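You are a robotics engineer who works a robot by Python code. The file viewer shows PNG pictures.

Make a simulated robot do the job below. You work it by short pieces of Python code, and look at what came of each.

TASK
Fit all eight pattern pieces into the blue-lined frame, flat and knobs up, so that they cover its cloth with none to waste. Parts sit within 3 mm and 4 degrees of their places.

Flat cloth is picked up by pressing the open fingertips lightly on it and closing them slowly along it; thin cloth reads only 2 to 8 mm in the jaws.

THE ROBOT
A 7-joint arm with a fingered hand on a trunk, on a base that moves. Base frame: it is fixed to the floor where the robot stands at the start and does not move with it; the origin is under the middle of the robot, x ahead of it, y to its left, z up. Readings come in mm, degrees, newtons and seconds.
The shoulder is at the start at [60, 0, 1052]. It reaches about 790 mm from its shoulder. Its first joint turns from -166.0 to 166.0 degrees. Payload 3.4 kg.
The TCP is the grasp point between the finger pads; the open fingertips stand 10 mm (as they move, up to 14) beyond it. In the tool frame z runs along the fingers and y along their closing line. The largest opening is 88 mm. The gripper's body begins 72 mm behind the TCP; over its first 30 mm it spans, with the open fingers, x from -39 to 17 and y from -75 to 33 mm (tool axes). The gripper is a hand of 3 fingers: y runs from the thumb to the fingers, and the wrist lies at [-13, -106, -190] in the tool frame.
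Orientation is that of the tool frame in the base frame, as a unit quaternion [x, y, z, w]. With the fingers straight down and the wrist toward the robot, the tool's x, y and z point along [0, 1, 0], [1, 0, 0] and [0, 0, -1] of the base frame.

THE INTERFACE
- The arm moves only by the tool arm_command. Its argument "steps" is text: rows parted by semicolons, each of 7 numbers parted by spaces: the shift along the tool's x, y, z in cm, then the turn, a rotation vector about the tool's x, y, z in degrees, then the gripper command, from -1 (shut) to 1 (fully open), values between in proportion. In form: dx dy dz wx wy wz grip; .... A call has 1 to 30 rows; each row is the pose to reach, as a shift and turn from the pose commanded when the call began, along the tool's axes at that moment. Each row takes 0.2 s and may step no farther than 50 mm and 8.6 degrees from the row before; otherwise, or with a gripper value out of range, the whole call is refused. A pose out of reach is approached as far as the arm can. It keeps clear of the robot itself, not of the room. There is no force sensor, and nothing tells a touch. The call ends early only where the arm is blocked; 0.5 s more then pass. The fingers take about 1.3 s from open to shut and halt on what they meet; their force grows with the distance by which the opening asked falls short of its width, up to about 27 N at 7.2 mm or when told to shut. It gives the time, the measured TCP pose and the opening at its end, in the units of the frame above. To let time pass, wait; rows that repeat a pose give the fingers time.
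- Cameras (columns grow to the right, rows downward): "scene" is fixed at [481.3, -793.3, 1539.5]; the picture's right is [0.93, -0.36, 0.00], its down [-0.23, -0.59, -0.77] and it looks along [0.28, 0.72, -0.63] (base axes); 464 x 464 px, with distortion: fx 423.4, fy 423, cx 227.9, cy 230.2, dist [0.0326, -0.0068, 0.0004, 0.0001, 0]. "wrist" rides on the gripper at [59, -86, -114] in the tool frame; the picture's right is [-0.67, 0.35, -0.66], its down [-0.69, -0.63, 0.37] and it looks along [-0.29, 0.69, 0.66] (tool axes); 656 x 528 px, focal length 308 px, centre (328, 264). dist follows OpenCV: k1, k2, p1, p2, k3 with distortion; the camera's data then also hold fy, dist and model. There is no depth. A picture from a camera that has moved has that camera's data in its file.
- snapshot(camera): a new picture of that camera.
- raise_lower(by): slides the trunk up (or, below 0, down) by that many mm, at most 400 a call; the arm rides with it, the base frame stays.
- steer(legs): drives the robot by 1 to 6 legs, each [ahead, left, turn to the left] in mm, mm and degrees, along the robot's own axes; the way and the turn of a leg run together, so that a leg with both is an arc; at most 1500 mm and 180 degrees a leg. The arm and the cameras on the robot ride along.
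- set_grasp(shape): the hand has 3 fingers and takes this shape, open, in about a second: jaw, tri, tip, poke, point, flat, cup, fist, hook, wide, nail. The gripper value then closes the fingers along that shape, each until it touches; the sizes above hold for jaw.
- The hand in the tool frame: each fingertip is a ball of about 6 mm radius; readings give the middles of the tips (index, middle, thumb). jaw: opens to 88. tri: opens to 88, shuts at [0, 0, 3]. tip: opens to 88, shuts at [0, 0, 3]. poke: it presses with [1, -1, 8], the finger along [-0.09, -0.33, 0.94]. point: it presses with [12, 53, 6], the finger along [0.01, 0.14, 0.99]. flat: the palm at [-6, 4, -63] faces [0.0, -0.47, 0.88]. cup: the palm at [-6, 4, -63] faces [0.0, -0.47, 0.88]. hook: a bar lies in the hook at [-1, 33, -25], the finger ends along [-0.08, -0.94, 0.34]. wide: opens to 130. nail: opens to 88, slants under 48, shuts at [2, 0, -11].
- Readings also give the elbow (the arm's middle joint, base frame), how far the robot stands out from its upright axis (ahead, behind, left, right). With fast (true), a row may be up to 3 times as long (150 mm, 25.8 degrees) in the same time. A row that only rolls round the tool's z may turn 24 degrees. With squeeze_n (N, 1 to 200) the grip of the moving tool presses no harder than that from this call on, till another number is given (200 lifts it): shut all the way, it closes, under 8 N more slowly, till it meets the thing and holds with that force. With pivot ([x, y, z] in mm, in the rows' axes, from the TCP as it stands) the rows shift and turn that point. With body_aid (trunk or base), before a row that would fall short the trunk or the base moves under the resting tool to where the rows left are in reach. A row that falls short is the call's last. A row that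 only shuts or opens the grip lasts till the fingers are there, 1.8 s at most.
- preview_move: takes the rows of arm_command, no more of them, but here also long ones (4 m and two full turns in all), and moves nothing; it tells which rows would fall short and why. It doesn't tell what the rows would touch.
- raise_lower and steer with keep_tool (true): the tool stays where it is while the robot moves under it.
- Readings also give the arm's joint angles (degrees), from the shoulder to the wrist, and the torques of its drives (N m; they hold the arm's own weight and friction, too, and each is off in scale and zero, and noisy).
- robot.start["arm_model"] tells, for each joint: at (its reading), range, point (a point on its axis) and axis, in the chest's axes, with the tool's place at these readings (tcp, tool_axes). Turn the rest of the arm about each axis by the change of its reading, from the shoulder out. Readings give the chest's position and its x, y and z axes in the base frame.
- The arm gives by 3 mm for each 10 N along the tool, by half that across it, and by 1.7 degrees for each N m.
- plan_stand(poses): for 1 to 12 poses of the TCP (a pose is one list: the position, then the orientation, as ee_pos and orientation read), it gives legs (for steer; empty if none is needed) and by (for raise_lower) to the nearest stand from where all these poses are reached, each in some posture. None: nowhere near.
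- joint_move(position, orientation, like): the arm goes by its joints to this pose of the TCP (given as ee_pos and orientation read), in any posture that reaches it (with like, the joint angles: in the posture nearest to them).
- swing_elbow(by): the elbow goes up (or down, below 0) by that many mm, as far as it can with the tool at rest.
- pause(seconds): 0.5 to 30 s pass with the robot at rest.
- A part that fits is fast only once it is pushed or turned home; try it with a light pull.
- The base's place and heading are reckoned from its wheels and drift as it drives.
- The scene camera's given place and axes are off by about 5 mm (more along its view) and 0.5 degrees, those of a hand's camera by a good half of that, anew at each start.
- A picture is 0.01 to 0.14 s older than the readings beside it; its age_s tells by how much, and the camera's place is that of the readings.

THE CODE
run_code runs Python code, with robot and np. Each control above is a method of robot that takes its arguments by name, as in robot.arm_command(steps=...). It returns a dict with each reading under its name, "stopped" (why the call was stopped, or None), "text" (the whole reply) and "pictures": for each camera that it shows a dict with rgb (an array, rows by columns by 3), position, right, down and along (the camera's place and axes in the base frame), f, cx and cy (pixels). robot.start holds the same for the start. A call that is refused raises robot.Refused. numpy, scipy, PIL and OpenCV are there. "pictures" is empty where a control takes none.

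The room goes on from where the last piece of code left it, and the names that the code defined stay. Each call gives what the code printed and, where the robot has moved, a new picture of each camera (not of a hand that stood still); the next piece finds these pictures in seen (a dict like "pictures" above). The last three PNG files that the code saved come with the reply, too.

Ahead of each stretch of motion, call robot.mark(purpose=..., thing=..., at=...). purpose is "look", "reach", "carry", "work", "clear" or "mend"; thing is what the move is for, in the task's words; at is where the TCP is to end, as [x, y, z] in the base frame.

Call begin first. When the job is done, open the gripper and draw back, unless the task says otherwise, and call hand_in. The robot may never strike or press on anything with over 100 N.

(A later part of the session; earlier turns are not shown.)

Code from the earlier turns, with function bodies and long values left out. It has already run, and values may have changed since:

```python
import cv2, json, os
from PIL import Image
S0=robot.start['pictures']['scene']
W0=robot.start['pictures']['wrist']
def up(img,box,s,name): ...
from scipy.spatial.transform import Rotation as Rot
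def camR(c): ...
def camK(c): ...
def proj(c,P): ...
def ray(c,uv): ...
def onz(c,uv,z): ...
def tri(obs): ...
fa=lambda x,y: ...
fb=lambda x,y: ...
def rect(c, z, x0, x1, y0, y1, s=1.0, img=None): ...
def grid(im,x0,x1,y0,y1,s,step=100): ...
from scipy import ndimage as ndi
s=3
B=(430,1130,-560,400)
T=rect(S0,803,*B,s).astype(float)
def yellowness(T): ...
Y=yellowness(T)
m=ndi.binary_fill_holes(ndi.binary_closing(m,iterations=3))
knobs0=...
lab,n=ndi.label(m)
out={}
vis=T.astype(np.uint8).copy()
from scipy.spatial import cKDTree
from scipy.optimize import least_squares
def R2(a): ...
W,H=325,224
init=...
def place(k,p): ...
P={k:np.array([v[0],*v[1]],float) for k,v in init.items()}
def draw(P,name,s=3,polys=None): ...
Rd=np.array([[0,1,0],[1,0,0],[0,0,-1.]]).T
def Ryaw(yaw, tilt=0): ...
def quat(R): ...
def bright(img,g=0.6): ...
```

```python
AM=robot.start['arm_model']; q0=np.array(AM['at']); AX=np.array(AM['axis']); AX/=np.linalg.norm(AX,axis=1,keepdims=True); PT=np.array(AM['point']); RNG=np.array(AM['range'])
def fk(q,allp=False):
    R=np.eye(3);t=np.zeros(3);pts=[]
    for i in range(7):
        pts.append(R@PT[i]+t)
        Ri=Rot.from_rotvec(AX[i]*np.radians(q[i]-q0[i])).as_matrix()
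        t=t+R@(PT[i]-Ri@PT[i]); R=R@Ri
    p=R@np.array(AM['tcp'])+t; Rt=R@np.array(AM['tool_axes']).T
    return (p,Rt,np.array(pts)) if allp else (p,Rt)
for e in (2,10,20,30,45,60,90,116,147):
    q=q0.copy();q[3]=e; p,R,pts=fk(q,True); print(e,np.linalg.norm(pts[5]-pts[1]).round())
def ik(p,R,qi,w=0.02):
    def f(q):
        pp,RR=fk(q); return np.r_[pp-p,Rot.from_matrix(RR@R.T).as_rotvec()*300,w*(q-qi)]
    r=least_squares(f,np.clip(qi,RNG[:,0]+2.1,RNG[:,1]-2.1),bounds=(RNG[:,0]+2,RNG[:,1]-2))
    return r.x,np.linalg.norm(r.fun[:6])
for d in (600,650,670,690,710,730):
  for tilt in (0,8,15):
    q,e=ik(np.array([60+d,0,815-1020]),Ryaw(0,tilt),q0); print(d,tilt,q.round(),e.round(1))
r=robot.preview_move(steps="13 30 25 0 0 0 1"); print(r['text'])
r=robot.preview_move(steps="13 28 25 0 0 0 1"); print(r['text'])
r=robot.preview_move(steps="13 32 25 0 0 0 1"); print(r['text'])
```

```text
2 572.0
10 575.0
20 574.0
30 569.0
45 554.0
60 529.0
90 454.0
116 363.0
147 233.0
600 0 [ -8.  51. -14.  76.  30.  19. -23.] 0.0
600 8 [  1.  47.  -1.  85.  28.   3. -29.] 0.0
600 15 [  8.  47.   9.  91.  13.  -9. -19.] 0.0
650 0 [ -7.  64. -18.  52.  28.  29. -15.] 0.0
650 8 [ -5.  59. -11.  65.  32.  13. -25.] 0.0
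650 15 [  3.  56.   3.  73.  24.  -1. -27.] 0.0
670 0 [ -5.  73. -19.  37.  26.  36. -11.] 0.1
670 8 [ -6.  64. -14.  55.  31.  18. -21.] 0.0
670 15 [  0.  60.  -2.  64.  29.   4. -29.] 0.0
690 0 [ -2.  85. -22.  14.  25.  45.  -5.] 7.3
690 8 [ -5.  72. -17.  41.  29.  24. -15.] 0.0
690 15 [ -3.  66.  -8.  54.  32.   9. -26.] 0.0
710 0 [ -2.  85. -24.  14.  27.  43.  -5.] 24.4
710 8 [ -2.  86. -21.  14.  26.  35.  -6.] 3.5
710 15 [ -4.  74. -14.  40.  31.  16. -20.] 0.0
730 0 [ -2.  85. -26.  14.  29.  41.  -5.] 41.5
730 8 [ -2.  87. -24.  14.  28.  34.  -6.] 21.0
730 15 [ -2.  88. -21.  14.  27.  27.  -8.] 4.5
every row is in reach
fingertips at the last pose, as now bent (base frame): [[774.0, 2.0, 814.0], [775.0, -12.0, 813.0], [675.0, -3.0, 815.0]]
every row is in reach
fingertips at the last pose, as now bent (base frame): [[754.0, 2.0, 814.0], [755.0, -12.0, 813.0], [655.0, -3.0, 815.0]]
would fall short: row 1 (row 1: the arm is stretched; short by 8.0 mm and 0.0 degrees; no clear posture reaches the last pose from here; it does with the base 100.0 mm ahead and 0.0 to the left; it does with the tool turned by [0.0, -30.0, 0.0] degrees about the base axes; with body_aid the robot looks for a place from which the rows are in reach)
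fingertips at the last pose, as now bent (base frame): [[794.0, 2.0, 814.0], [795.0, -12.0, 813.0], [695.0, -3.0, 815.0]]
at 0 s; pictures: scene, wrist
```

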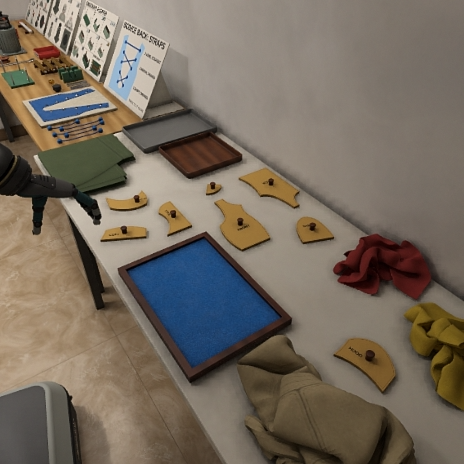

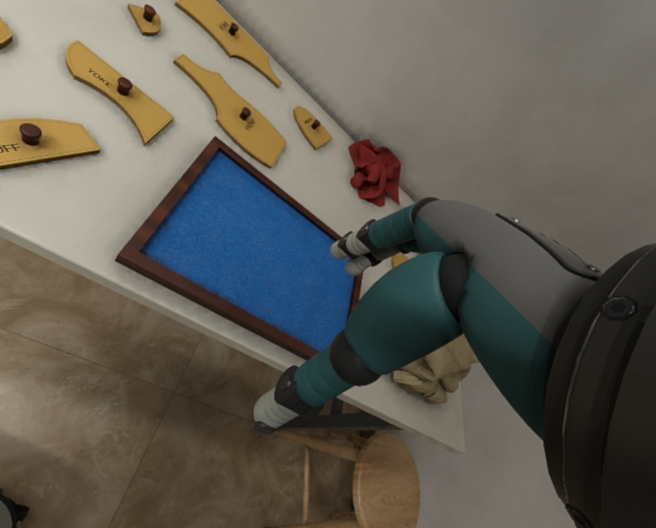

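```python
TH=12.4
def nl2b(n,l): return R2(TH)@np.array([n,l],float)
def b2nl(p): return np.asarray(p)[...,:2]@R2(TH)
print(b2nl([455.6,75.5]),b2nl([582.3,-506]),b2nl([394,360]),b2nl([644.6,-722]))
tgt=nl2b(212,-110)-np.array([-1.4,-2.9])
leg=R2(-TH/2)@tgt
print(tgt,leg)
LOG=[]
def keep(r,tag):
    e=dict(tag=tag,r={k:v for k,v in r.items() if k not in('pictures','text')},pics=r.get('pictures',{}))
    LOG.append(e); return e
keep(robot.start,'start')
robot.mark(purpose='reach',thing='BACK pattern piece',at=[1015,210,815])
r=robot.steer(legs=[[float(leg[0]),float(leg[1]),TH]]); print(r['text']); keep(r,'steer1');print(r['pictures'].keys())
```

```text
[461.18440721 -24.09465804] [ 460.06019213 -619.23655385] [462.11359544 266.9963013 ] [ 474.5240444  -843.57577685]
[232.075409   -59.01006126] [224.34494297 -83.72890393]
t: 2.1
ee_pos: [673.0, -98.7, 1065.1]
orientation: [0.629, 0.778, 0.0, 0.0]
finger_gap: 87.6
shape: jaw
fingertips: [[5.3, 49.2, 2.1], [-8.9, 50.1, 3.7], [-0.3, -49.6, 0.8]]
joint angles: [-3.0, -11.1, -29.1, 116.7, 16.4, 40.7, -36.6]
joint torques: [0.09, -3.93, 0.54, -4.96, 0.21, -0.3, -0.02]
elbow: [272.9, -68.8, 1314.1]
trunk travel left (down, up): [-525.0, 65.0]
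robot x, y, heading: [232.9, -58.6, 12.2]
stands out: [489.0, 273.0, 265.0, 276.0]
chest position: [231.2, -58.5, 1050.6]
chest axes: [[0.9777, 0.2098, 0.0005], [-0.2098, 0.9777, -0.0003], [-0.0005, 0.0002, 1.0]]
dict_keys([])
at 2 s; pictures: scene, wrist
```

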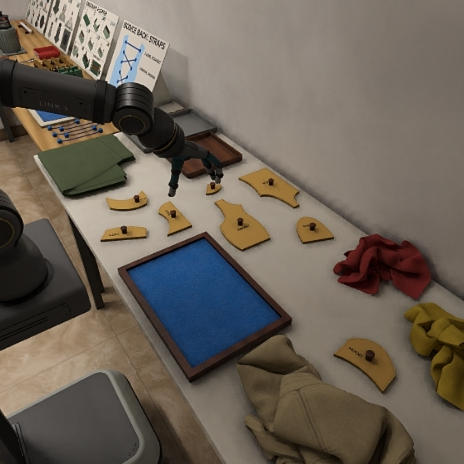

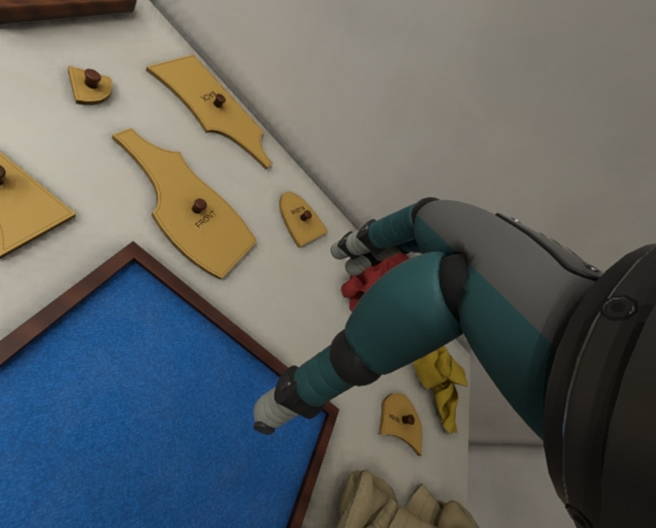

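```python
S1=seen['scene'];W1=seen['wrist']; LOG[-1]['pics']=dict(seen)
up(bright(S1['rgb'],.5),(0,170,200,464),4,'a.png')
bp=np.array([231.2,-58.5])
for z in (700,740,760,780,800,820):
    Q=onz(S1,[(47,219),(88,291),(91,309),(0,336),(0,350)],z)
    print(z,((Q[:,:2]-bp)@R2(12.2)).round().tolist())
print(proj(S1,np.array([[*(bp+R2(12.2)@[60,0]),z] for z in (740,780,820,860,900,1050)])).round())
```

```text
700 [[200.0, 456.0], [204.0, 79.0], [190.0, 15.0], [-17.0, 54.0], [-25.0, 12.0]]
740 [[195.0, 398.0], [199.0, 38.0], [185.0, -23.0], [-12.0, 14.0], [-20.0, -25.0]]
760 [[192.0, 369.0], [196.0, 18.0], [183.0, -42.0], [-10.0, -5.0], [-17.0, -44.0]]
780 [[190.0, 339.0], [193.0, -2.0], [180.0, -60.0], [-7.0, -25.0], [-14.0, -63.0]]
800 [[187.0, 310.0], [191.0, -22.0], [178.0, -79.0], [-4.0, -45.0], [-11.0, -81.0]]
820 [[184.0, 281.0], [188.0, -43.0], [176.0, -98.0], [-2.0, -64.0], [-9.0, -100.0]]
[[ 35. 326.]
 [ 30. 315.]
 [ 24. 303.]
 [ 19. 291.]
 [ 13. 277.]
 [-13. 221.]]
at 2 s; pictures: a.png
```

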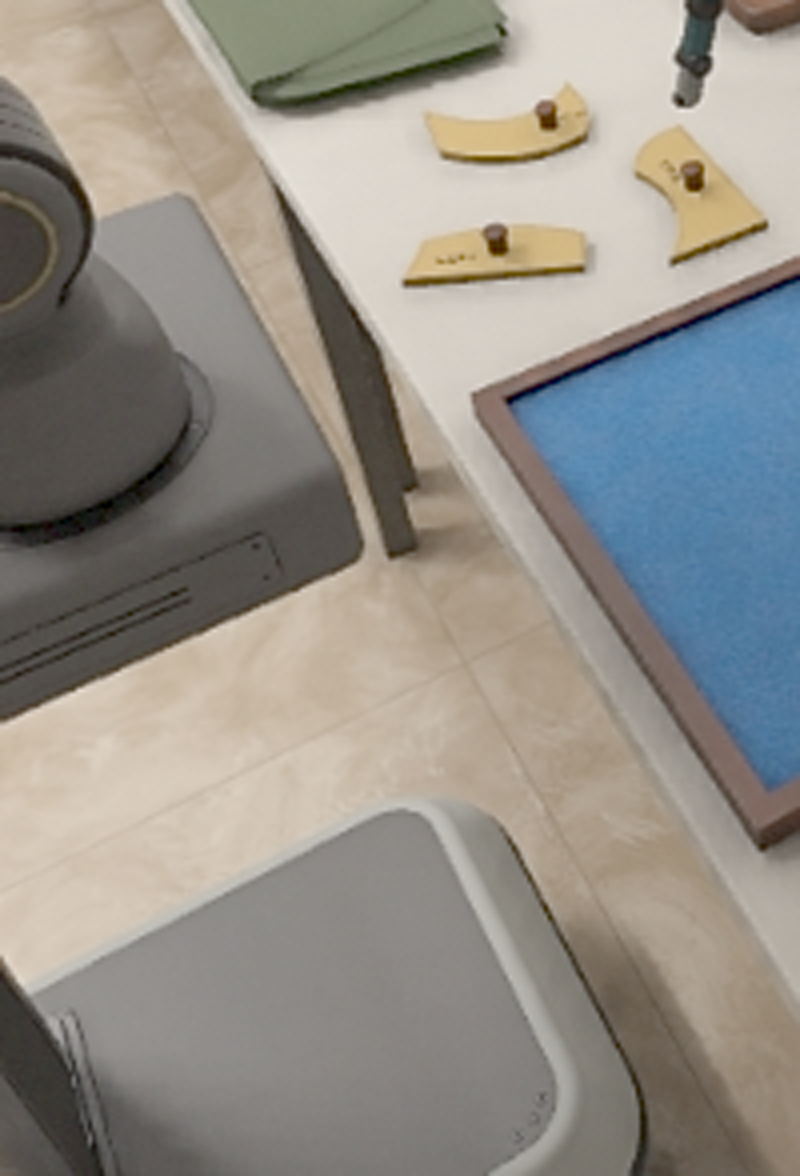

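```python
up(W1['rgb'],(50,40,290,290),5,'a.png')
up(W0['rgb'],(0,30,190,180),7,'b.png')
print(W1['rgb'][200,150:175]); print({k:v for k,v in W1.items() if k!='rgb'})
r=robot.snapshot(camera='wrist'); print(r['text']); print(np.abs(r['pictures']['wrist']['rgb'].astype(int)-W1['rgb']).mean())
```

```text
[[151 146 134]
 [148 143 132]
 [145 140 129]
 [141 136 125]
 [136 131 120]
 [133 125 110]
 [113  98  75]
 [113  90  51]
 [155 125  72]
 [165 132  73]
 [152 119  58]
 [156 122  61]
 [164 130  67]
 [166 133  69]
 [165 131  67]
 [165 130  66]
 [165 131  67]
 [164 130  67]
 [165 131  69]
 [164 129  67]
 [165 130  67]
 [165 131  67]
 [163 130  66]
 [163 130  67]
 [164 131  67]]
{'position': array([ 576.7,  -59.6, 1179.5]), 'right': array([ 0.481 , -0.5808,  0.6567]), 'down': array([-0.4697, -0.8032, -0.3663]), 'along': array([ 0.7403, -0.1323, -0.6592]), 'f': 308.0, 'cx': 328.0, 'cy': 264.0, 'age_s': 0.075}
taken
2.1516296732569598
at 2 s; pictures: a.png, b.png
```

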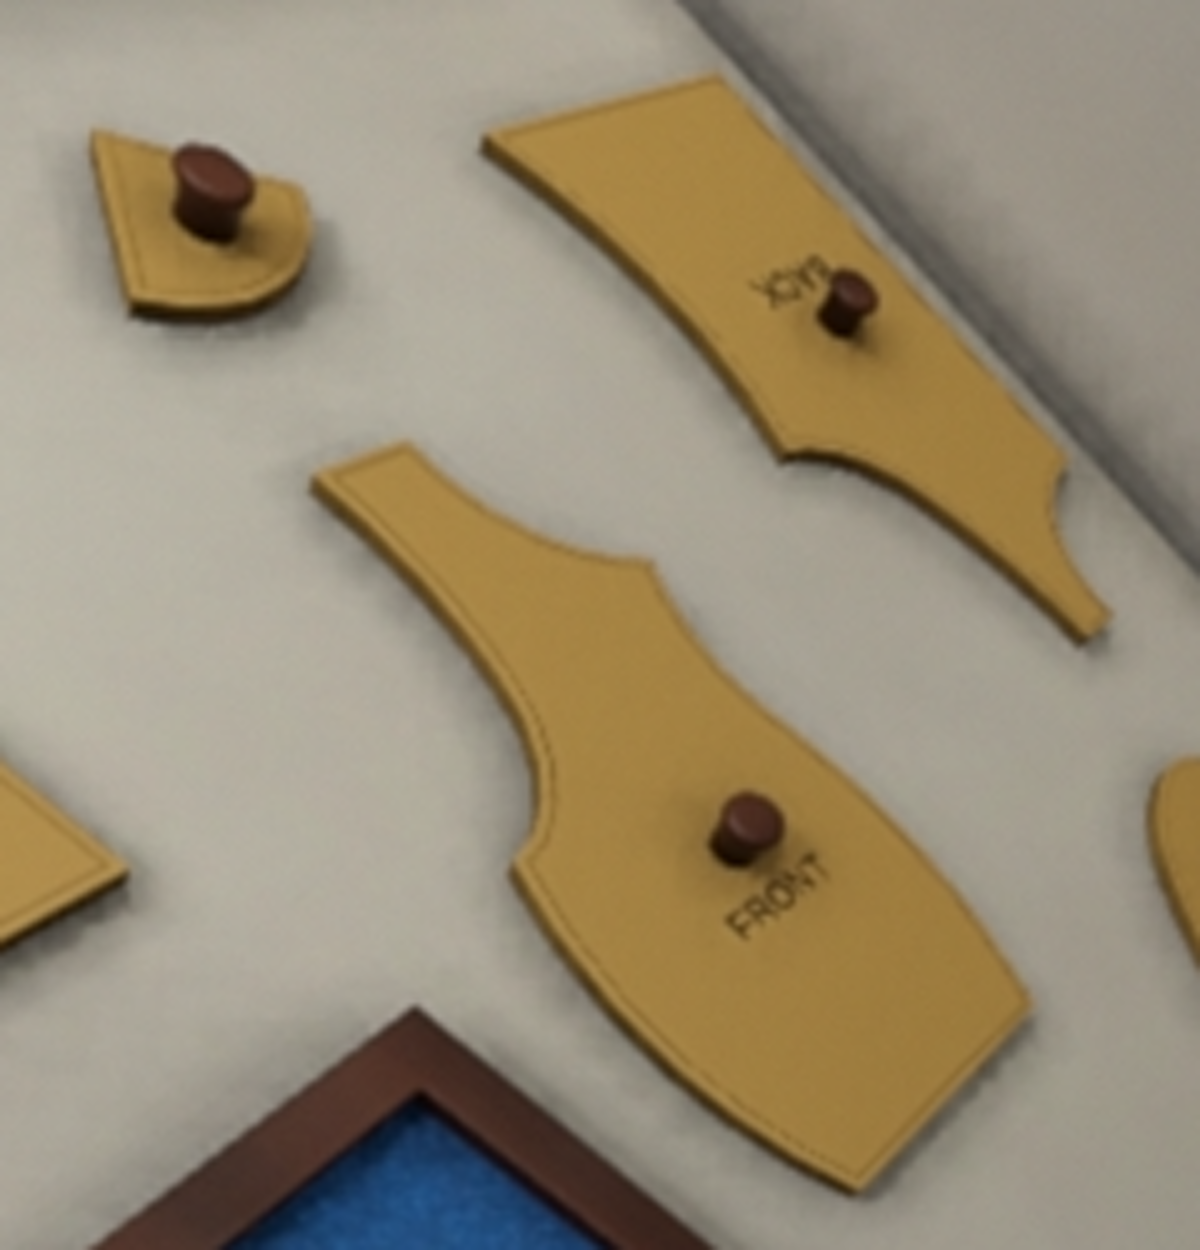

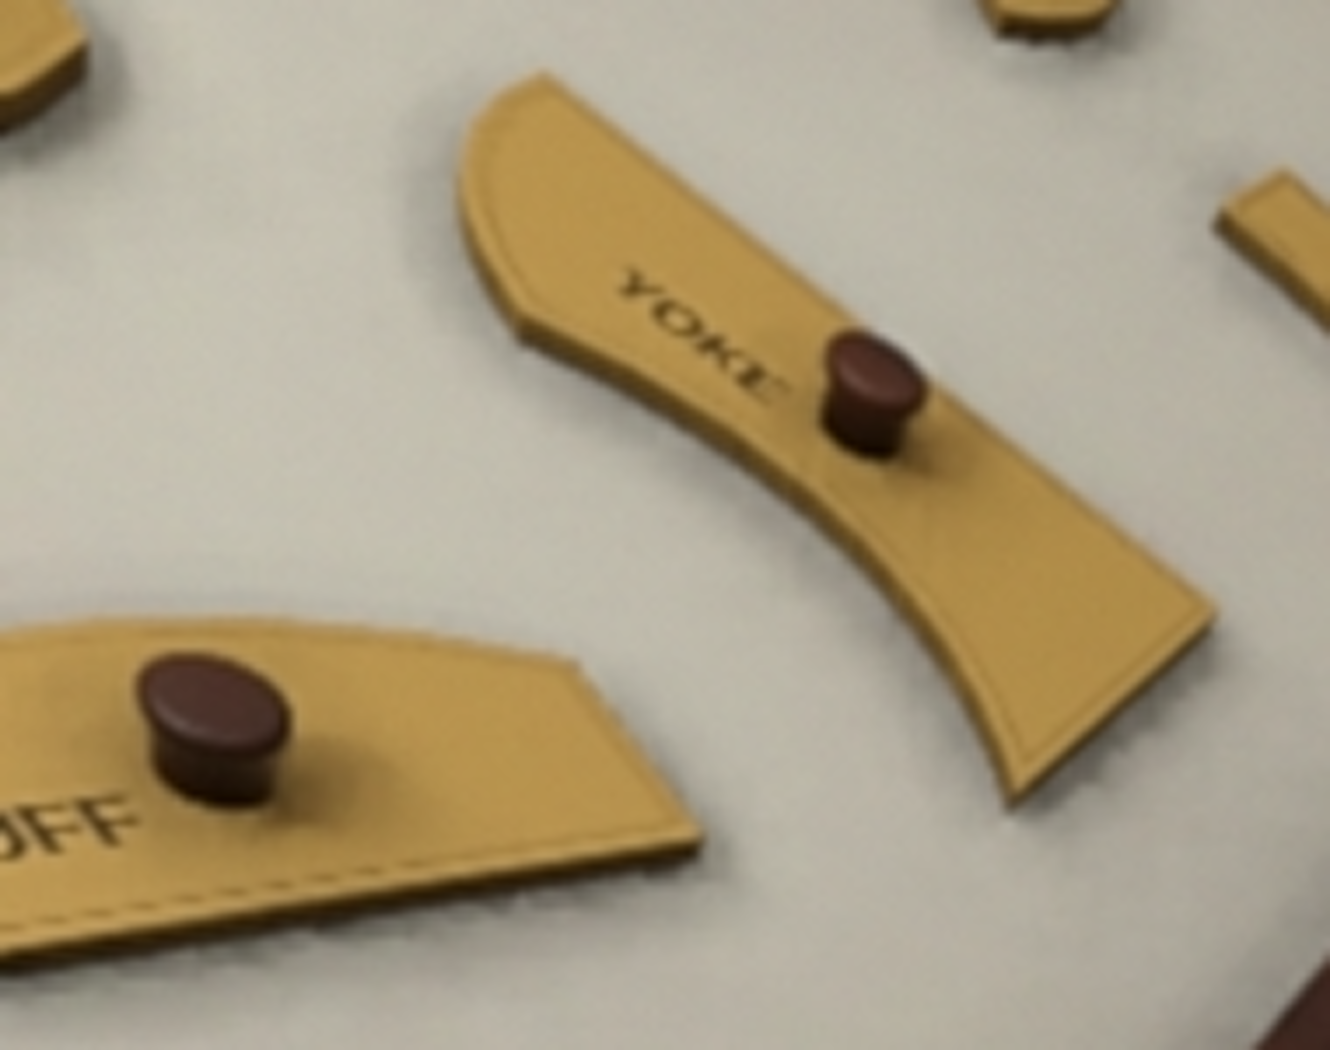

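```python
src=r'''
import numpy as np, cv2, time
from scipy.spatial.transform import Rotation as Rot
from scipy import ndimage as ndi
from numpy.polynomial import legendre as Leg
PAR={}; PRI={}
def addp(n,v,sig):
    PAR[n]=np.atleast_1d(np.array(v,float)).copy(); PRI[n]=(PAR[n].copy(),np.broadcast_to(np.array(sig,float),PAR[n].shape).copy())
SEAMS=dict(AB=('A','B'),CD=('C','D'),ED=('E','D'),DF=('D','F'),GH=('G','Hn'),S=('Hn','K'),HL=('Hn','L'),IM=('I','M'),JN=('J','N'))
def seam_pts(p0,p1,c,t):
    d=p1-p0; L=np.hypot(*d); e=d/L; n=np.array([-e[1],e[0]])
    b=(4*t*(1-t))[:,None]*Leg.legvander(2*t-1,len(c)-3)
    return p0+t[:,None]*d+np.outer(b@c[2:],n)+np.outer(b[:,:2]@c[:2],e)
def nodes():
    W,H=PAR['WH']; a=PAR['nodes']
    N=dict(A=(-W/2,a[0]),B=(a[1],H/2),C=(a[2],H/2),D=(a[3],a[4]),E=(a[5],H/2),F=(a[6],-H/2),G=(a[7],H/2),Hn=(a[8],a[9]),K=(a[10],-H/2),L=(W/2,a[11]),M=(W/2,a[12]),N=(W/2,a[13]),TL=(-W/2,H/2),TR=(W/2,H/2),BL=(-W/2,-H/2),BR=(W/2,-H/2))
    N={k:np.array(v,float) for k,v in N.items()}
    N['I'],N['J']=seam_pts(N['Hn'],N['K'],PAR['s_S'],PAR['tIJ'])
    return N
# counter-clockwise
PIECES=dict(back=[('w','BL','F'),('DF',1,0),('CD',1,0),('w','C','B'),('AB',1,0),('w','A','BL')],
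 small=[('AB',0,1),('w','B','TL'),('w','TL','A')],
 pocket=[('CD',0,1),('ED',1,0),('w','E','C')],
 front=[('w','F','K'),('S',1,0),('GH',1,0),('w','G','E'),('ED',0,1),('DF',0,1)],
 yoke=[('GH',0,1),('HL',0,1),('w','L','TR'),('w','TR','G')],
 collar=[('S',0,'I'),('IM',0,1),('w','M','L'),('HL',1,0)],
 hood=[('S','I','J'),('JN',0,1),('w','N','M'),('IM',1,0)],
 cuff=[('S','J',1),('w','K','BR'),('w','BR','N'),('JN',1,0)])
NS={}
def outline(k,N=None,step=2.5,trim=3.5):
    N=N or nodes(); PP=[];NN=[];ID=[]
    for j,sg in enumerate(PIECES[k]):
        if sg[0]=='w':
            f=lambda s:N[sg[1]]+s[:,None]*(N[sg[2]]-N[sg[1]]); off=0
        else:
            tt=[PAR['tIJ']['IJ'.index(x)] if isinstance(x,str) else x for x in sg[1:]]
            a,b=SEAMS[sg[0]]; f=lambda s:seam_pts(N[a],N[b],PAR['s_'+sg[0]],tt[0]+s*(tt[1]-tt[0])); off=PAR['gap'][0]/2
        key=(k,j,step,trim)
        if key not in NS:
            s=np.linspace(0,1,100); c=np.r_[0,np.cumsum(np.linalg.norm(np.diff(f(s),axis=0),axis=1))]
            NS[key]=np.interp(np.linspace(trim,c[-1]-trim,max(2,int((c[-1]-2*trim)/step)+1)),c,s)
        s=NS[key]; m=len(s); pp=f(np.r_[s,s+1e-4]); p=pp[:m]; d=pp[m:]-p; d/=np.linalg.norm(d,axis=1,keepdims=True); n=np.c_[d[:,1],-d[:,0]]
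        PP.append(p-off*n); NN.append(n); ID.append(np.full(m,j))
    return np.vstack(PP),np.vstack(NN),np.concatenate(ID)
'''
open('m1.py','w').write(src); exec(src)
addp('WH',[324,222],10); addp('gap',1.0,2); addp('tIJ',[.48,.74],.2)
addp('nodes',[58,-116,-96,-50,8,-3,-48,27,57,58,45,38,-22,-72],30)
for k,c in dict(AB=-12,CD=-15,ED=15,DF=-8,GH=-8,S=0,HL=12,IM=25,JN=9).items():
    nn={'CD':5,'ED':5,'S':6}.get(k,4)
    addp('s_'+k,[0,0,c]+[0]*(nn-1),[6,3,30,15]+[3]*(nn-2))
P['small'][0]=-65
P['pocket'][1:]=(70,50);P['yoke'][1:]=(83,-108);P['back'][1:]=(-15,110);P['collar'][1:]=(33,-80);P['hood'][1:]=(-35,-108);P['small'][1:]=(90,143);P['cuff'][1:]=(-94,-105);P['front'][1]=-25
names=list(PIECES); lay=['WH','nodes','tIJ']+['s_'+k for k in SEAMS]
def getx(ns): return np.concatenate([PAR[n] for n in ns])
def setx(ns,x):
    i=0
    for n in ns: m=len(PAR[n]); PAR[n]=x[i:i+m].copy(); i+=m
for k in names: addp('i_'+k,P[k],100)
def cont(k):
    q=(out[k][::4]-knobs0[k])@R2(PAR['i_'+k][0]).T+PAR['i_'+k][1:]; return np.c_[-q[:,1],q[:,0]]
t0=time.time()
ns=lay+['i_'+k for k in names]
for it in range(8):
    NS.clear(); idx={k:cKDTree(cont(k)).query(outline(k)[0])[1] for k in names}
    def f(x):
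        setx(ns,x); N=nodes(); r=[]
        for k in names:
            p,n,_=outline(k,N); r.append(((cont(k)[idx[k]]-p)*n).sum(1))
        return np.concatenate(r+[(PAR[n]-PRI[n][0])/PRI[n][1] for n in ns])
    res=least_squares(f,getx(ns),loss='soft_l1',max_nfev=4); f(res.x)
print(time.time()-t0,np.median(abs(res.fun)),PAR['WH'],PAR['nodes'].round(1))
def drawlay(name,extra=None,s=4):
    W,H=PAR['WH']; im=np.full((int((H+20)*s),int((W+20)*s),3),255,np.uint8)
    f=lambda q:np.c_[(W/2+10+q[:,0])*s,(H/2+10-q[:,1])*s]
    for k in names:
        cv2.polylines(im,[np.int32(f(outline(k,step=1,trim=.5)[0])*8)],True,(0,0,0),1,cv2.LINE_AA,3)
        if extra:
            for q in f(extra(k)): cv2.circle(im,tuple(np.int32(q)),1,(255,0,0),-1)
    Image.fromarray(im).save(name)
drawlay('a.png',cont)
print(r.keys(), LOG[-1]['r']['orientation'])
```

```text
5.22762131690979 0.3879735158618587 [327.10410878 220.28168194] [  59.  -117.2  -94.8  -49.     4.9   -4.9  -50.1   25.9   56.2   57.
   44.1   35.6  -22.8  -71.3]
dict_keys(['stopped', 'text', 'taken', 'pictures']) [0.629, 0.778, 0.0, 0.0]
at 2 s; pictures: a.png
```

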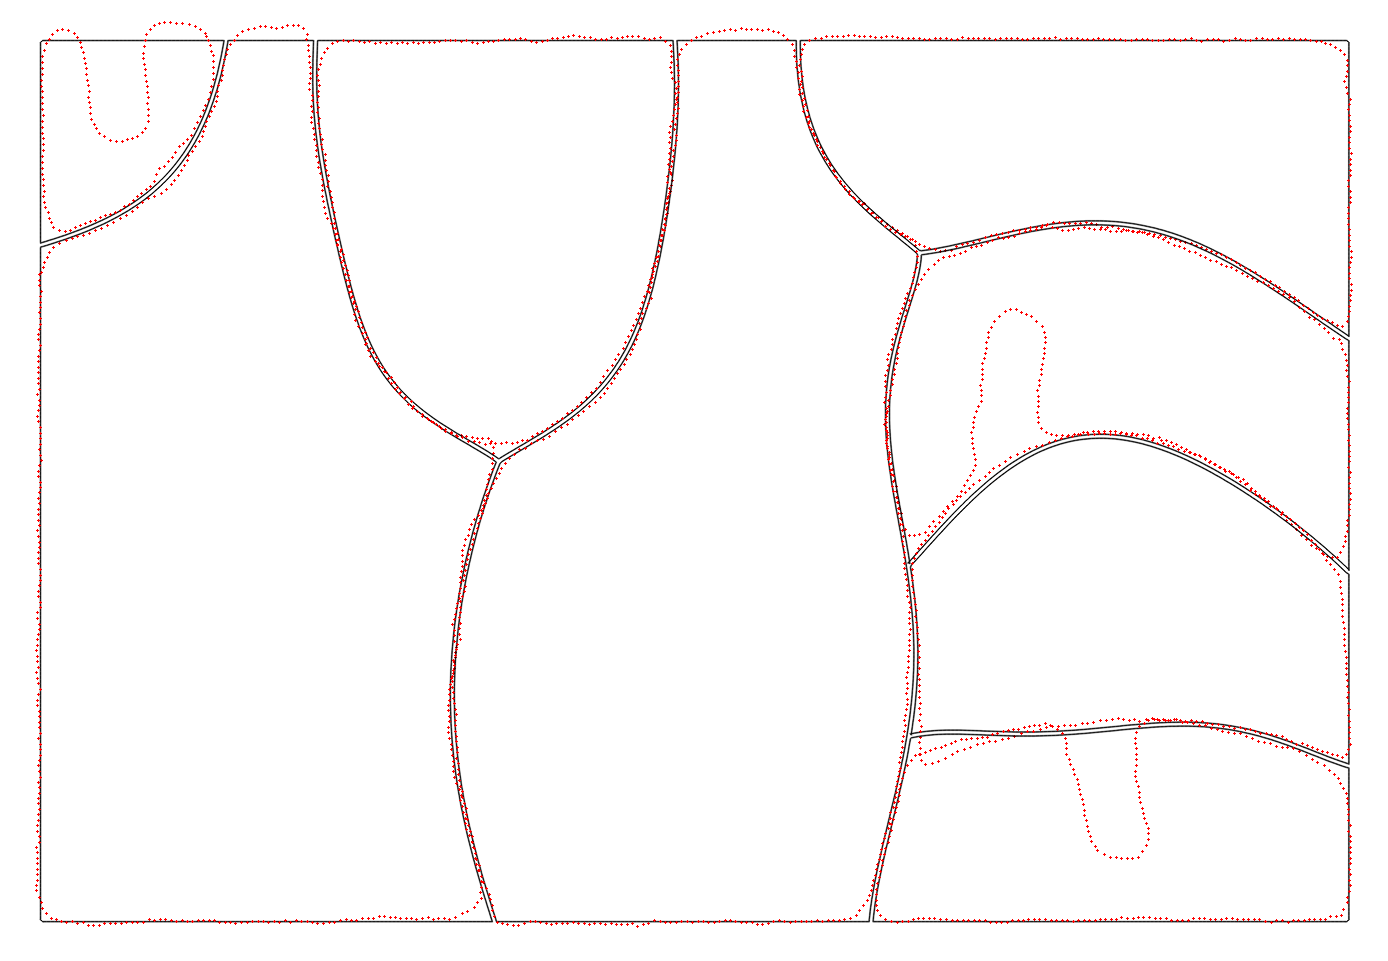

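```python
src=r'''
def rv(a): return cv2.Rodrigues(np.radians(np.asarray(a,float)))[0]
def Rz(a): return rv([0,0,a])
VIEWS={}; STANDS={}
def vpose(v):
    """corrected camera (R rows, p) and tool (R cols, p) in the world"""
    Rg,pg=v['Rg'],v['pic']['position']
    if v['kind']=='scene':
        d=PAR['scam']; return rv(d[:3])@Rg,pg+d[3:],None,None
    Rt=Rg.T@MOUNT_R; pt=pg-Rt@MOUNT_P
    he=PAR['he']; R=rv(he[:3])@Rg; p=pg+Rg.T@he[3:]
    d=PAR['d_'+v['name']]; D=rv(d[:3]); R=R@D.T; p=pt+D@(p-pt)+d[3:]; Rt=D@Rt; pt=pt+d[3:]
    if v['stand']:
        O,t=odo(v['stand']); R=R@O.T; p=O@p+t; Rt=O@Rt; pt=O@pt+t
    return R,p,Rt,pt
def odo(st):
    o=PAR['odo%d'%st]; O=rv([o[3],o[4],o[2]]); c=np.r_[STANDS[st],0]; return O,c-O@c+np.r_[o[:2],0]
def vcam(v):
    R,p,_,_=vpose(v); c=dict(v['pic']); c.update(position=p,right=R[0],down=R[1],along=R[2]); return c
def fproj(c,R,p,P):
    X=(P-p)@R.T; z=np.maximum(X[:,2],1); x=X[:,0]/z; y=X[:,1]/z
    if 'dist' in c:
        k1,k2,p1,p2,k3=c['dist']; r2=x*x+y*y; f=1+k1*r2+k2*r2*r2
        x,y=x*f+2*p1*x*y+p2*(r2+2*x*x), y*f+p1*(r2+2*y*y)+2*p2*x*y
    return np.c_[c['f']*x+c['cx']+PAR['pp'][0],c.get('fy',c['f'])*y+c['cy']+PAR['pp'][1]]
def frameT():
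    f=PAR['frame']; return Rz(f[2]),np.array([f[0],f[1],0.])
def instT(k,name,Rt=None,pt=None):
    """layout (X,Y,0 at top face) -> world"""
    a=PAR[name]; ref=np.r_[KR[k],0]
    if name[0]=='T': R=Rz(a[2]); t=np.array([a[0],a[1],PAR['zt'][0]+PAR['th'][0]])
    elif name[0]=='P':   # offset from its place: dx dy dth dz tiltx tilty
        F,ft=frameT(); R=F@rv([a[4],a[5],0])@Rz(a[2]); t=F@(ref+[a[0],a[1],0])+ft+[0,0,PAR['zc'][0]+PAR['th'][0]+a[3]]
    else:                # held: in the tool frame: x y th z tiltx tilty
        R=Rt@np.diag([1,-1,-1.])@rv([a[4],a[5],0])@Rz(a[2]); t=pt+Rt@np.array([a[0],a[1],a[3]])
    return R,t-R@ref
_oc={}
def outl_cached(k):
    key=getx(lay+['gap']).tobytes()
    if _oc.get('key')!=key: _oc.clear(); _oc['key']=key; _oc['N']=nodes()
    if k not in _oc: _oc[k]=outline(k,_oc['N'])
    return _oc[k]
ANG=np.radians(np.arange(0,360,15)); CIRC=np.c_[np.cos(ANG),np.sin(ANG)]
def rectpts(w,h,n=(50,34),trim=.03):
    P=[];N=[]
    for nx,ny in ((0,-1),(1,0),(0,1),(-1,0)):
        s=np.linspace(-.5+trim,.5-trim,n[abs(nx)])
        P.append(np.c_[s*w,np.full(len(s),ny*h/2)] if nx==0 else np.c_[np.full(len(s),nx*w/2),s*h]); N.append(np.tile([nx,ny],(len(s),1)))
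    return np.vstack(P),np.vstack(N).astype(float)
def geom(obj,part,inst,Rt,pt):
    if obj=='frame':
        w,h,rw=PAR['fWH']; R,t=frameT()
        if part[0]=='o': p,n=rectpts(w+2*rw,h+2*rw)
        else: p,n=rectpts(w,h); n=-n
        z={'ot':PAR['zr'][0],'it':PAR['zr'][0],'ob':PAR['zt'][0],'ib':PAR['zc'][0]}[part]
    else:
        R,t=instT(obj,inst,Rt,pt)
        if part in('top','bot'): p,n,_=outl_cached(obj); z=0 if part=='top' else -PAR['th'][0]
        else:
            rc,hc,rs=PAR['knob']; n=CIRC; p=PAR['kn_'+obj]+n*(rc if part=='cap' else rs); z=hc if part=='cap' else 0
    return np.c_[p,np.full(len(p),z)]@R.T+t, np.c_[n,np.zeros(len(n))]@R.T, R[:,2]
def samp(img,uv):
    sh=uv.shape[:-1]; u=uv.reshape(-1,2)
    return np.stack([ndi.map_coordinates(img[...,i],[u[:,1],u[:,0]],order=3,prefilter=False,mode='nearest') for i in range(3)],-1).reshape(sh+(3,))
def isyel(c): return (c[...,0]-c[...,2]>0.42*c[...,0])&(c[...,1]>0.68*c[...,0])&(c[...,1]<0.9*c[...,0])&(c[...,0]>85)
def isblue(c): return (c[...,2]>1.5*c[...,0]+10)&(c[...,2]>1.2*c[...,1])
def isbrown(c): return (c[...,0]>1.2*c[...,1])&(c[...,0]<130)&(c[...,1]<80)&(c[...,1]-c[...,2]<22)
def iswhite(c): return (c.min(-1)>70)&(c[...,0]-c[...,2]<0.27*c[...,0])&(c[...,0]>=c[...,2]-3)
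def measure(v,rng=3.):
    R,p,Rt,pt=vpose(v); c=v['pic']; img=v['img']; Hh,Ww=img.shape[:2]; obs=[]
    items=[(k,pa,i) for k,i in v['inst'].items() for pa in('top','bot','cap','base')]+([('frame',pa,None) for pa in('ot','it','ob','ib')] if v.get('frame',True) else [])
    ts=np.arange(-rng-3,rng+3.01,.25)
    for obj,part,inst in items:
        Pw,Nw,up_=geom(obj,part,inst,Rt,pt); Tw=np.cross(up_,Nw)
        uv=fproj(c,R,p,Pw); tg=fproj(c,R,p,Pw+Tw*.1)-uv; tg/=np.linalg.norm(tg,axis=1,keepdims=True)+1e-12
        n=np.c_[tg[:,1],-tg[:,0]]; sc=((fproj(c,R,p,Pw+Nw*.1)-uv)*n).sum(1)*10; n*=np.sign(sc)[:,None]; sc=abs(sc)
        hh=PAR['th'][0] if obj!='frame' else 10
        side=((fproj(c,R,p,Pw-up_*hh)-uv)*n).sum(1)   # >0: side face seen, in px
        ok=(uv[:,0]>6)&(uv[:,0]<Ww-7)&(uv[:,1]>6)&(uv[:,1]<Hh-7)&((Pw-p)@R[2]>30)
        if v.get('mask') is not None:
            ok&=~v['mask'][np.clip(uv[:,1].round().astype(int),0,Hh-1),np.clip(uv[:,0].round().astype(int),0,Ww-1)]
        if part=='top': ok&=(side<0.2)|(side>2.2)
        elif part in('bot','ob','ib'): ok&=side>2.5
        elif part in('ot','it'): ok&=(side<0)|(side>3)
        else:
            vd=Pw.mean(0)-p; vd-=up_*(vd@up_); vd/=np.linalg.norm(vd); cs=Nw@vd
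            ok&=(cs>-.15) if part=='cap' else (cs<-.4)
        idx=np.where(ok)[0]
        if len(idx)==0: continue
        prof=samp(img,uv[idx,None]+ts[None,:,None]*n[idx,None]); far=side[idx]<1
        Rr,G,Bb=prof[...,0],prof[...,1],prof[...,2]
        if part=='top': sig=np.where(far[:,None],-(Rr-Bb),-Rr)
        elif part=='bot': sig=Bb
        elif part in('cap','base'): sig=G
        elif part=='ot': sig=np.where(far[:,None],G,-Rr)
        elif part=='it': sig=np.where(far[:,None],Bb-Rr,-Rr)
        elif part=='ob': sig=G
        else: sig=Bb
        g=ndi.gaussian_filter1d(sig,2.0,axis=1,order=1)*4
        w=np.where(abs(ts)<=rng,np.exp(-.5*(ts/(1.5*rng))**2),0); j=(g*w).argmax(1); j=np.clip(j,9,len(ts)-10); ar=np.arange(len(idx))
        for _ in range(3): j=np.clip(j+(g[ar,j+1]>g[ar,j]).astype(int)-(g[ar,j-1]>g[ar,j]).astype(int),9,len(ts)-10)
        a,b,cc=g[ar,j-1],g[ar,j],g[ar,j+1]; t=ts[j]+.25*np.clip(.5*(a-cc)/np.minimum(a-2*b+cc,-1e-6),-1,1)
        ci,co=prof[ar,j-8],prof[ar,j+8]; good=(abs(t)<rng)
        if part=='top': good&=isyel(ci)&(b>14)&np.where(far,iswhite(co)|isblue(co)|(inst[0]!='T'),True); sg=np.full(len(idx),.25)
        elif part=='bot': good&=(b>12)&(iswhite(co)|isblue(co))&(ci[:,0]>ci[:,2]*1.4); sg=np.full(len(idx),.6)
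        elif part in('cap','base'): good&=(b>10)&(ci[:,1]<70)&(ci[:,0]>ci[:,2])&(isyel(co)|iswhite(co)|((part=='base')&(co[:,0]>1.6*co[:,2]))); sg=np.full(len(idx),.3 if part=='cap' else .4)
        elif part=='ot': good&=isbrown(ci)&np.where(far,iswhite(co)&(b>14),b>5); sg=np.where(far,.25,.6)
        elif part=='it': good&=isbrown(ci)&np.where(far,isblue(co)&(b>12),(b>5)&(co[:,0]>co[:,2])); sg=np.where(far,.25,.5)
        elif part=='ob': good&=(b>10)&iswhite(co)&(ci[:,1]<60); sg=np.full(len(idx),1.)
        else: good&=(b>7)&isblue(co)&(ci[:,2]<60); sg=np.full(len(idx),.8)
        if good.sum()<3: continue
        ii=idx[good]; obs.append(dict(obj=obj,part=part,inst=inst,idx=ii,uv=uv[ii]+t[good,None]*n[ii],n=n[ii],sg=sg[good]*v.get('sg',1),sc=sc[ii],far=far[good]))
    v['obs']=obs
def vres(v,sel=None):
    R,p,Rt,pt=vpose(v); out_=[]
    for o in v['obs']:
        if sel is not None and not sel(o): out_.append(o['r']); continue
        Pw=geom(o['obj'],o['part'],o['inst'],Rt,pt)[0][o['idx']]
        d=((fproj(v['pic'],R,p,Pw)-o['uv'])*o['n']).sum(1)
        if o['part']=='cap': d=d+1.5*v['pic']['f']/np.linalg.norm(Pw[0]-p)
        if o['part']=='top': d=d+np.where(o['far'],*PAR['bias'][:2])
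        if o['part'] in('bot','ob','ib'): d=d+PAR['bias'][2]
        d=d/o['sg']
        if sel is None: o['r']=d
        out_.append(d)
    return np.concatenate(out_) if out_ else np.zeros(0)
def dep(n,v):
    """None: no effect; else selector on observations"""
    al=lambda o:True
    if n=='scam': return al if v['kind']=='scene' else None
    if n=='he': return al if v['kind']=='wrist' else None
    if n.startswith('d_'): return al if n[2:]==v['name'] else None
    if n.startswith('odo'): return al if v['kind']=='wrist' and n=='odo%d'%v['stand'] else None
    if n[0] in 'TPH' and '_' in n: return (lambda o:o['inst']==n) if n in v['inst'].values() else None
    if n.startswith('kn_'): return lambda o:o['obj']==n[3:] and o['part'] in('cap','base')
    if n=='knob': return lambda o:o['part'] in('cap','base')
    if n.startswith('s_'): return lambda o:o['part'] in('top','bot') and any(s[0]==n[2:] for s in PIECES[o['obj']])
    if n in('WH','nodes','tIJ','gap'): return lambda o:o['part'] in('top','bot')
    if n in('fWH','zr'): return lambda o:o['obj']=='frame'
    return al
def solve(vs,ns,iters=2,c=2.):
    vs=[v for v in vs if v['obs']]
    for it in range(iters):
        r0=[vres(v) for v in vs]; off=np.r_[0,np.cumsum([len(r) for r in r0])]; r=np.concatenate(r0)
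        x=getx(ns); J=np.zeros((len(r),len(x)),np.float64); col=0
        for n in ns:
            ds=[(i,dep(n,v)) for i,v in enumerate(vs)]; ds=[(i,s) for i,s in ds if s]
            for j in range(len(PAR[n])):
                h=1e-5 if n=='tIJ' else 1e-3; PAR[n][j]+=h
                for i,s in ds: J[off[i]:off[i+1],col]=(vres(vs[i],s)-r0[i])/h
                PAR[n][j]-=h; col+=1
        mu=np.concatenate([PRI[n][0] for n in ns]); sg=np.concatenate([PRI[n][1] for n in ns]); dx=np.zeros(len(x))
        for k in range(4):
            w=.25/(1+((r+J@dx)/c)**2)
            A=(J.T*w)@J+np.diag(1/sg**2); dx=np.linalg.solve(A,-(J.T@(w*r)+(x-mu)/sg**2))
        setx(ns,x+dx)
    sd=np.sqrt(np.diag(np.linalg.inv(A))); i=0
    for n in ns: SD[n]=sd[i:i+len(PAR[n])]; i+=len(PAR[n])
    return {v['name']:(len(x_),round(float(np.median(abs(x_))),2)) for v in vs for x_ in [vres(v)]}
SD={}
def addview(name,pic,kind,stand,inst,mask=None,**kw):
    img=np.stack([ndi.spline_filter(pic['rgb'][...,i].astype(float),3) for i in range(3)],-1)
    v=dict(name=name,pic=pic,kind=kind,stand=stand,inst=dict(inst),img=img,Rg=camR(pic),mask=mask,**kw); VIEWS[name]=v
    if kind=='wrist': addp('d_'+name,np.zeros(6),[.1,.1,.1,.4,.4,.4])
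    return v
def show(v,name,box=None,s=2,pts=True):
    R,p,Rt,pt=vpose(v); img=v['pic']['rgb']; box=box or (0,0,img.shape[1],img.shape[0]); x0,y0,x1,y1=box
    im=cv2.resize(img[y0:y1,x0:x1],None,fx=s,fy=s,interpolation=cv2.INTER_CUBIC)
    f=lambda uv:np.int32(np.clip(((uv-[x0,y0]+.5)*s-.5)*8,-1e6,1e6))
    for obj,part,inst in [(k,pa,i) for k,i in v['inst'].items() for pa in('top','cap')]+[('frame',pa,None) for pa in('ot','it')]:
        for q in f(fproj(v['pic'],R,p,geom(obj,part,inst,Rt,pt)[0])): cv2.circle(im,tuple(map(int,q)),6,(255,0,0),-1,cv2.LINE_AA,3)
    if pts:
        for o in v.get('obs',[]):
            for q in f(o['uv']): cv2.circle(im,tuple(map(int,q)),6,(0,255,0),-1,cv2.LINE_AA,3)
    Image.fromarray(im).save(name)
def pr(*ns):
    for n in ns: print(n,PAR[n].round(2),'+-',SD[n].round(2) if n in SD else '')
'''
open('m2.py','w').write(src); exec(src)
np.set_printoptions(suppress=True,linewidth=150)
Ms=[camR(e['pics']['wrist'])@Rot.from_quat(e['r']['orientation']).as_matrix() for e in LOG]
MOUNT_R=Rot.from_matrix(Ms).mean().as_matrix(); MOUNT_P=np.array([59.,-86,-114])
print(MOUNT_R,[ (e['pics']['wrist']['position']-e['r']['ee_pos'])@camR(e['pics']['wrist']).T@MOUNT_R for e in LOG])
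KR={}
for k in names:
    a=PAR['i_'+k]; KR[k]=np.array([-a[2],a[1]]); addp('kn_'+k,KR[k],15)
    addp('T_'+k,[*knobs0[k],-90-a[0]],50)
addp('zt',797,10);addp('th',6,2);addp('zc',802,10);addp('zr',815,10);addp('frame',[660,-149,-77.4],20);addp('fWH',[324,224,17],10);addp('knob',[7,17,6.5],3)
addp('scam',np.zeros(6),[.5,.5,.5,6,6,6]);addp('he',np.zeros(6),[.3,.3,.3,3,3,3]);addp('pp',[0,0],.5);addp('bias',[0,0,0],[.15,.15,.4])
STANDS[1]=np.array([231.2,-58.5]); addp('odo1',np.zeros(5),[8,8,1,.05,.05])
STATE={k:'T_'+k for k in names}
def polymask(polys):
    m=np.zeros((528,656),np.uint8)
    for p in polys: cv2.fillPoly(m,[np.int32(p)],1)
    return ndi.binary_dilation(m,iterations=4)
MOPEN=polymask([[(330,245),(370,218),(425,196),(510,210),(600,265),(656,240),(656,528),(555,528),(543,440),(463,335),(380,378),(320,414),(265,436),(251,420),(255,400),(290,366),(332,340),(365,280),(346,272),(345,260),(333,258)]])
addview('S0',S0,'scene',0,STATE,sg=1.3); addview('W0',W0,'wrist',0,STATE,MOPEN); addview('W1',W1,'wrist',1,STATE,MOPEN)
t0=time.time()
TN=['T_'+k for k in names]
for rng in (7,6,4):
    for v in VIEWS.values(): measure(v,rng)
    print(solve(VIEWS.values(),['scam','he','odo1','zt','zr','frame']+TN+['kn_'+k for k in names],2,c=6),time.time()-t0)
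show(VIEWS['W0'],'a.png');show(VIEWS['W1'],'b.png');show(VIEWS['S0'],'c.png',(80,150,420,410),4)
pr('scam','he','odo1','zt','zr','frame')
```

```text
[[-0.66921716  0.34908374 -0.65596413]
 [-0.68643384 -0.62845573  0.36585786]
 [-0.28452939  0.69511433  0.66019625]] [array([  59.0384449 ,  -85.82182554, -113.66756919]), array([  58.40318126,  -85.79139302, -114.53717869])]
{'S0': (980, 0.35), 'W0': (1217, 0.66), 'W1': (917, 0.77)} 0.7868044376373291
{'S0': (986, 0.32), 'W0': (1261, 0.66), 'W1': (1027, 0.73)} 1.5550801753997803
{'S0': (985, 0.31), 'W0': (1259, 0.65), 'W1': (1022, 0.74)} 2.2140402793884277
scam [ 0.34  0.37 -0.07  8.64 -7.68  0.6 ] +- [0.05 0.18 0.15 3.57 2.7  1.1 ]
he [ 0.1  -0.41 -0.1  -5.34  1.69  0.94] +- [0.15 0.09 0.15 2.01 2.49 2.03]
odo1 [ 5.38 -0.33  0.13 -0.13 -0.03] +- [0.62 1.28 0.03 0.03 0.02]
zt [790.64] +- [0.43]
zr [806.59] +- [0.39]
frame [ 661.4  -155.27  -77.32] +- [2.64 2.86 0.23]
at 2 s; pictures: a.png, b.png, c.png
```

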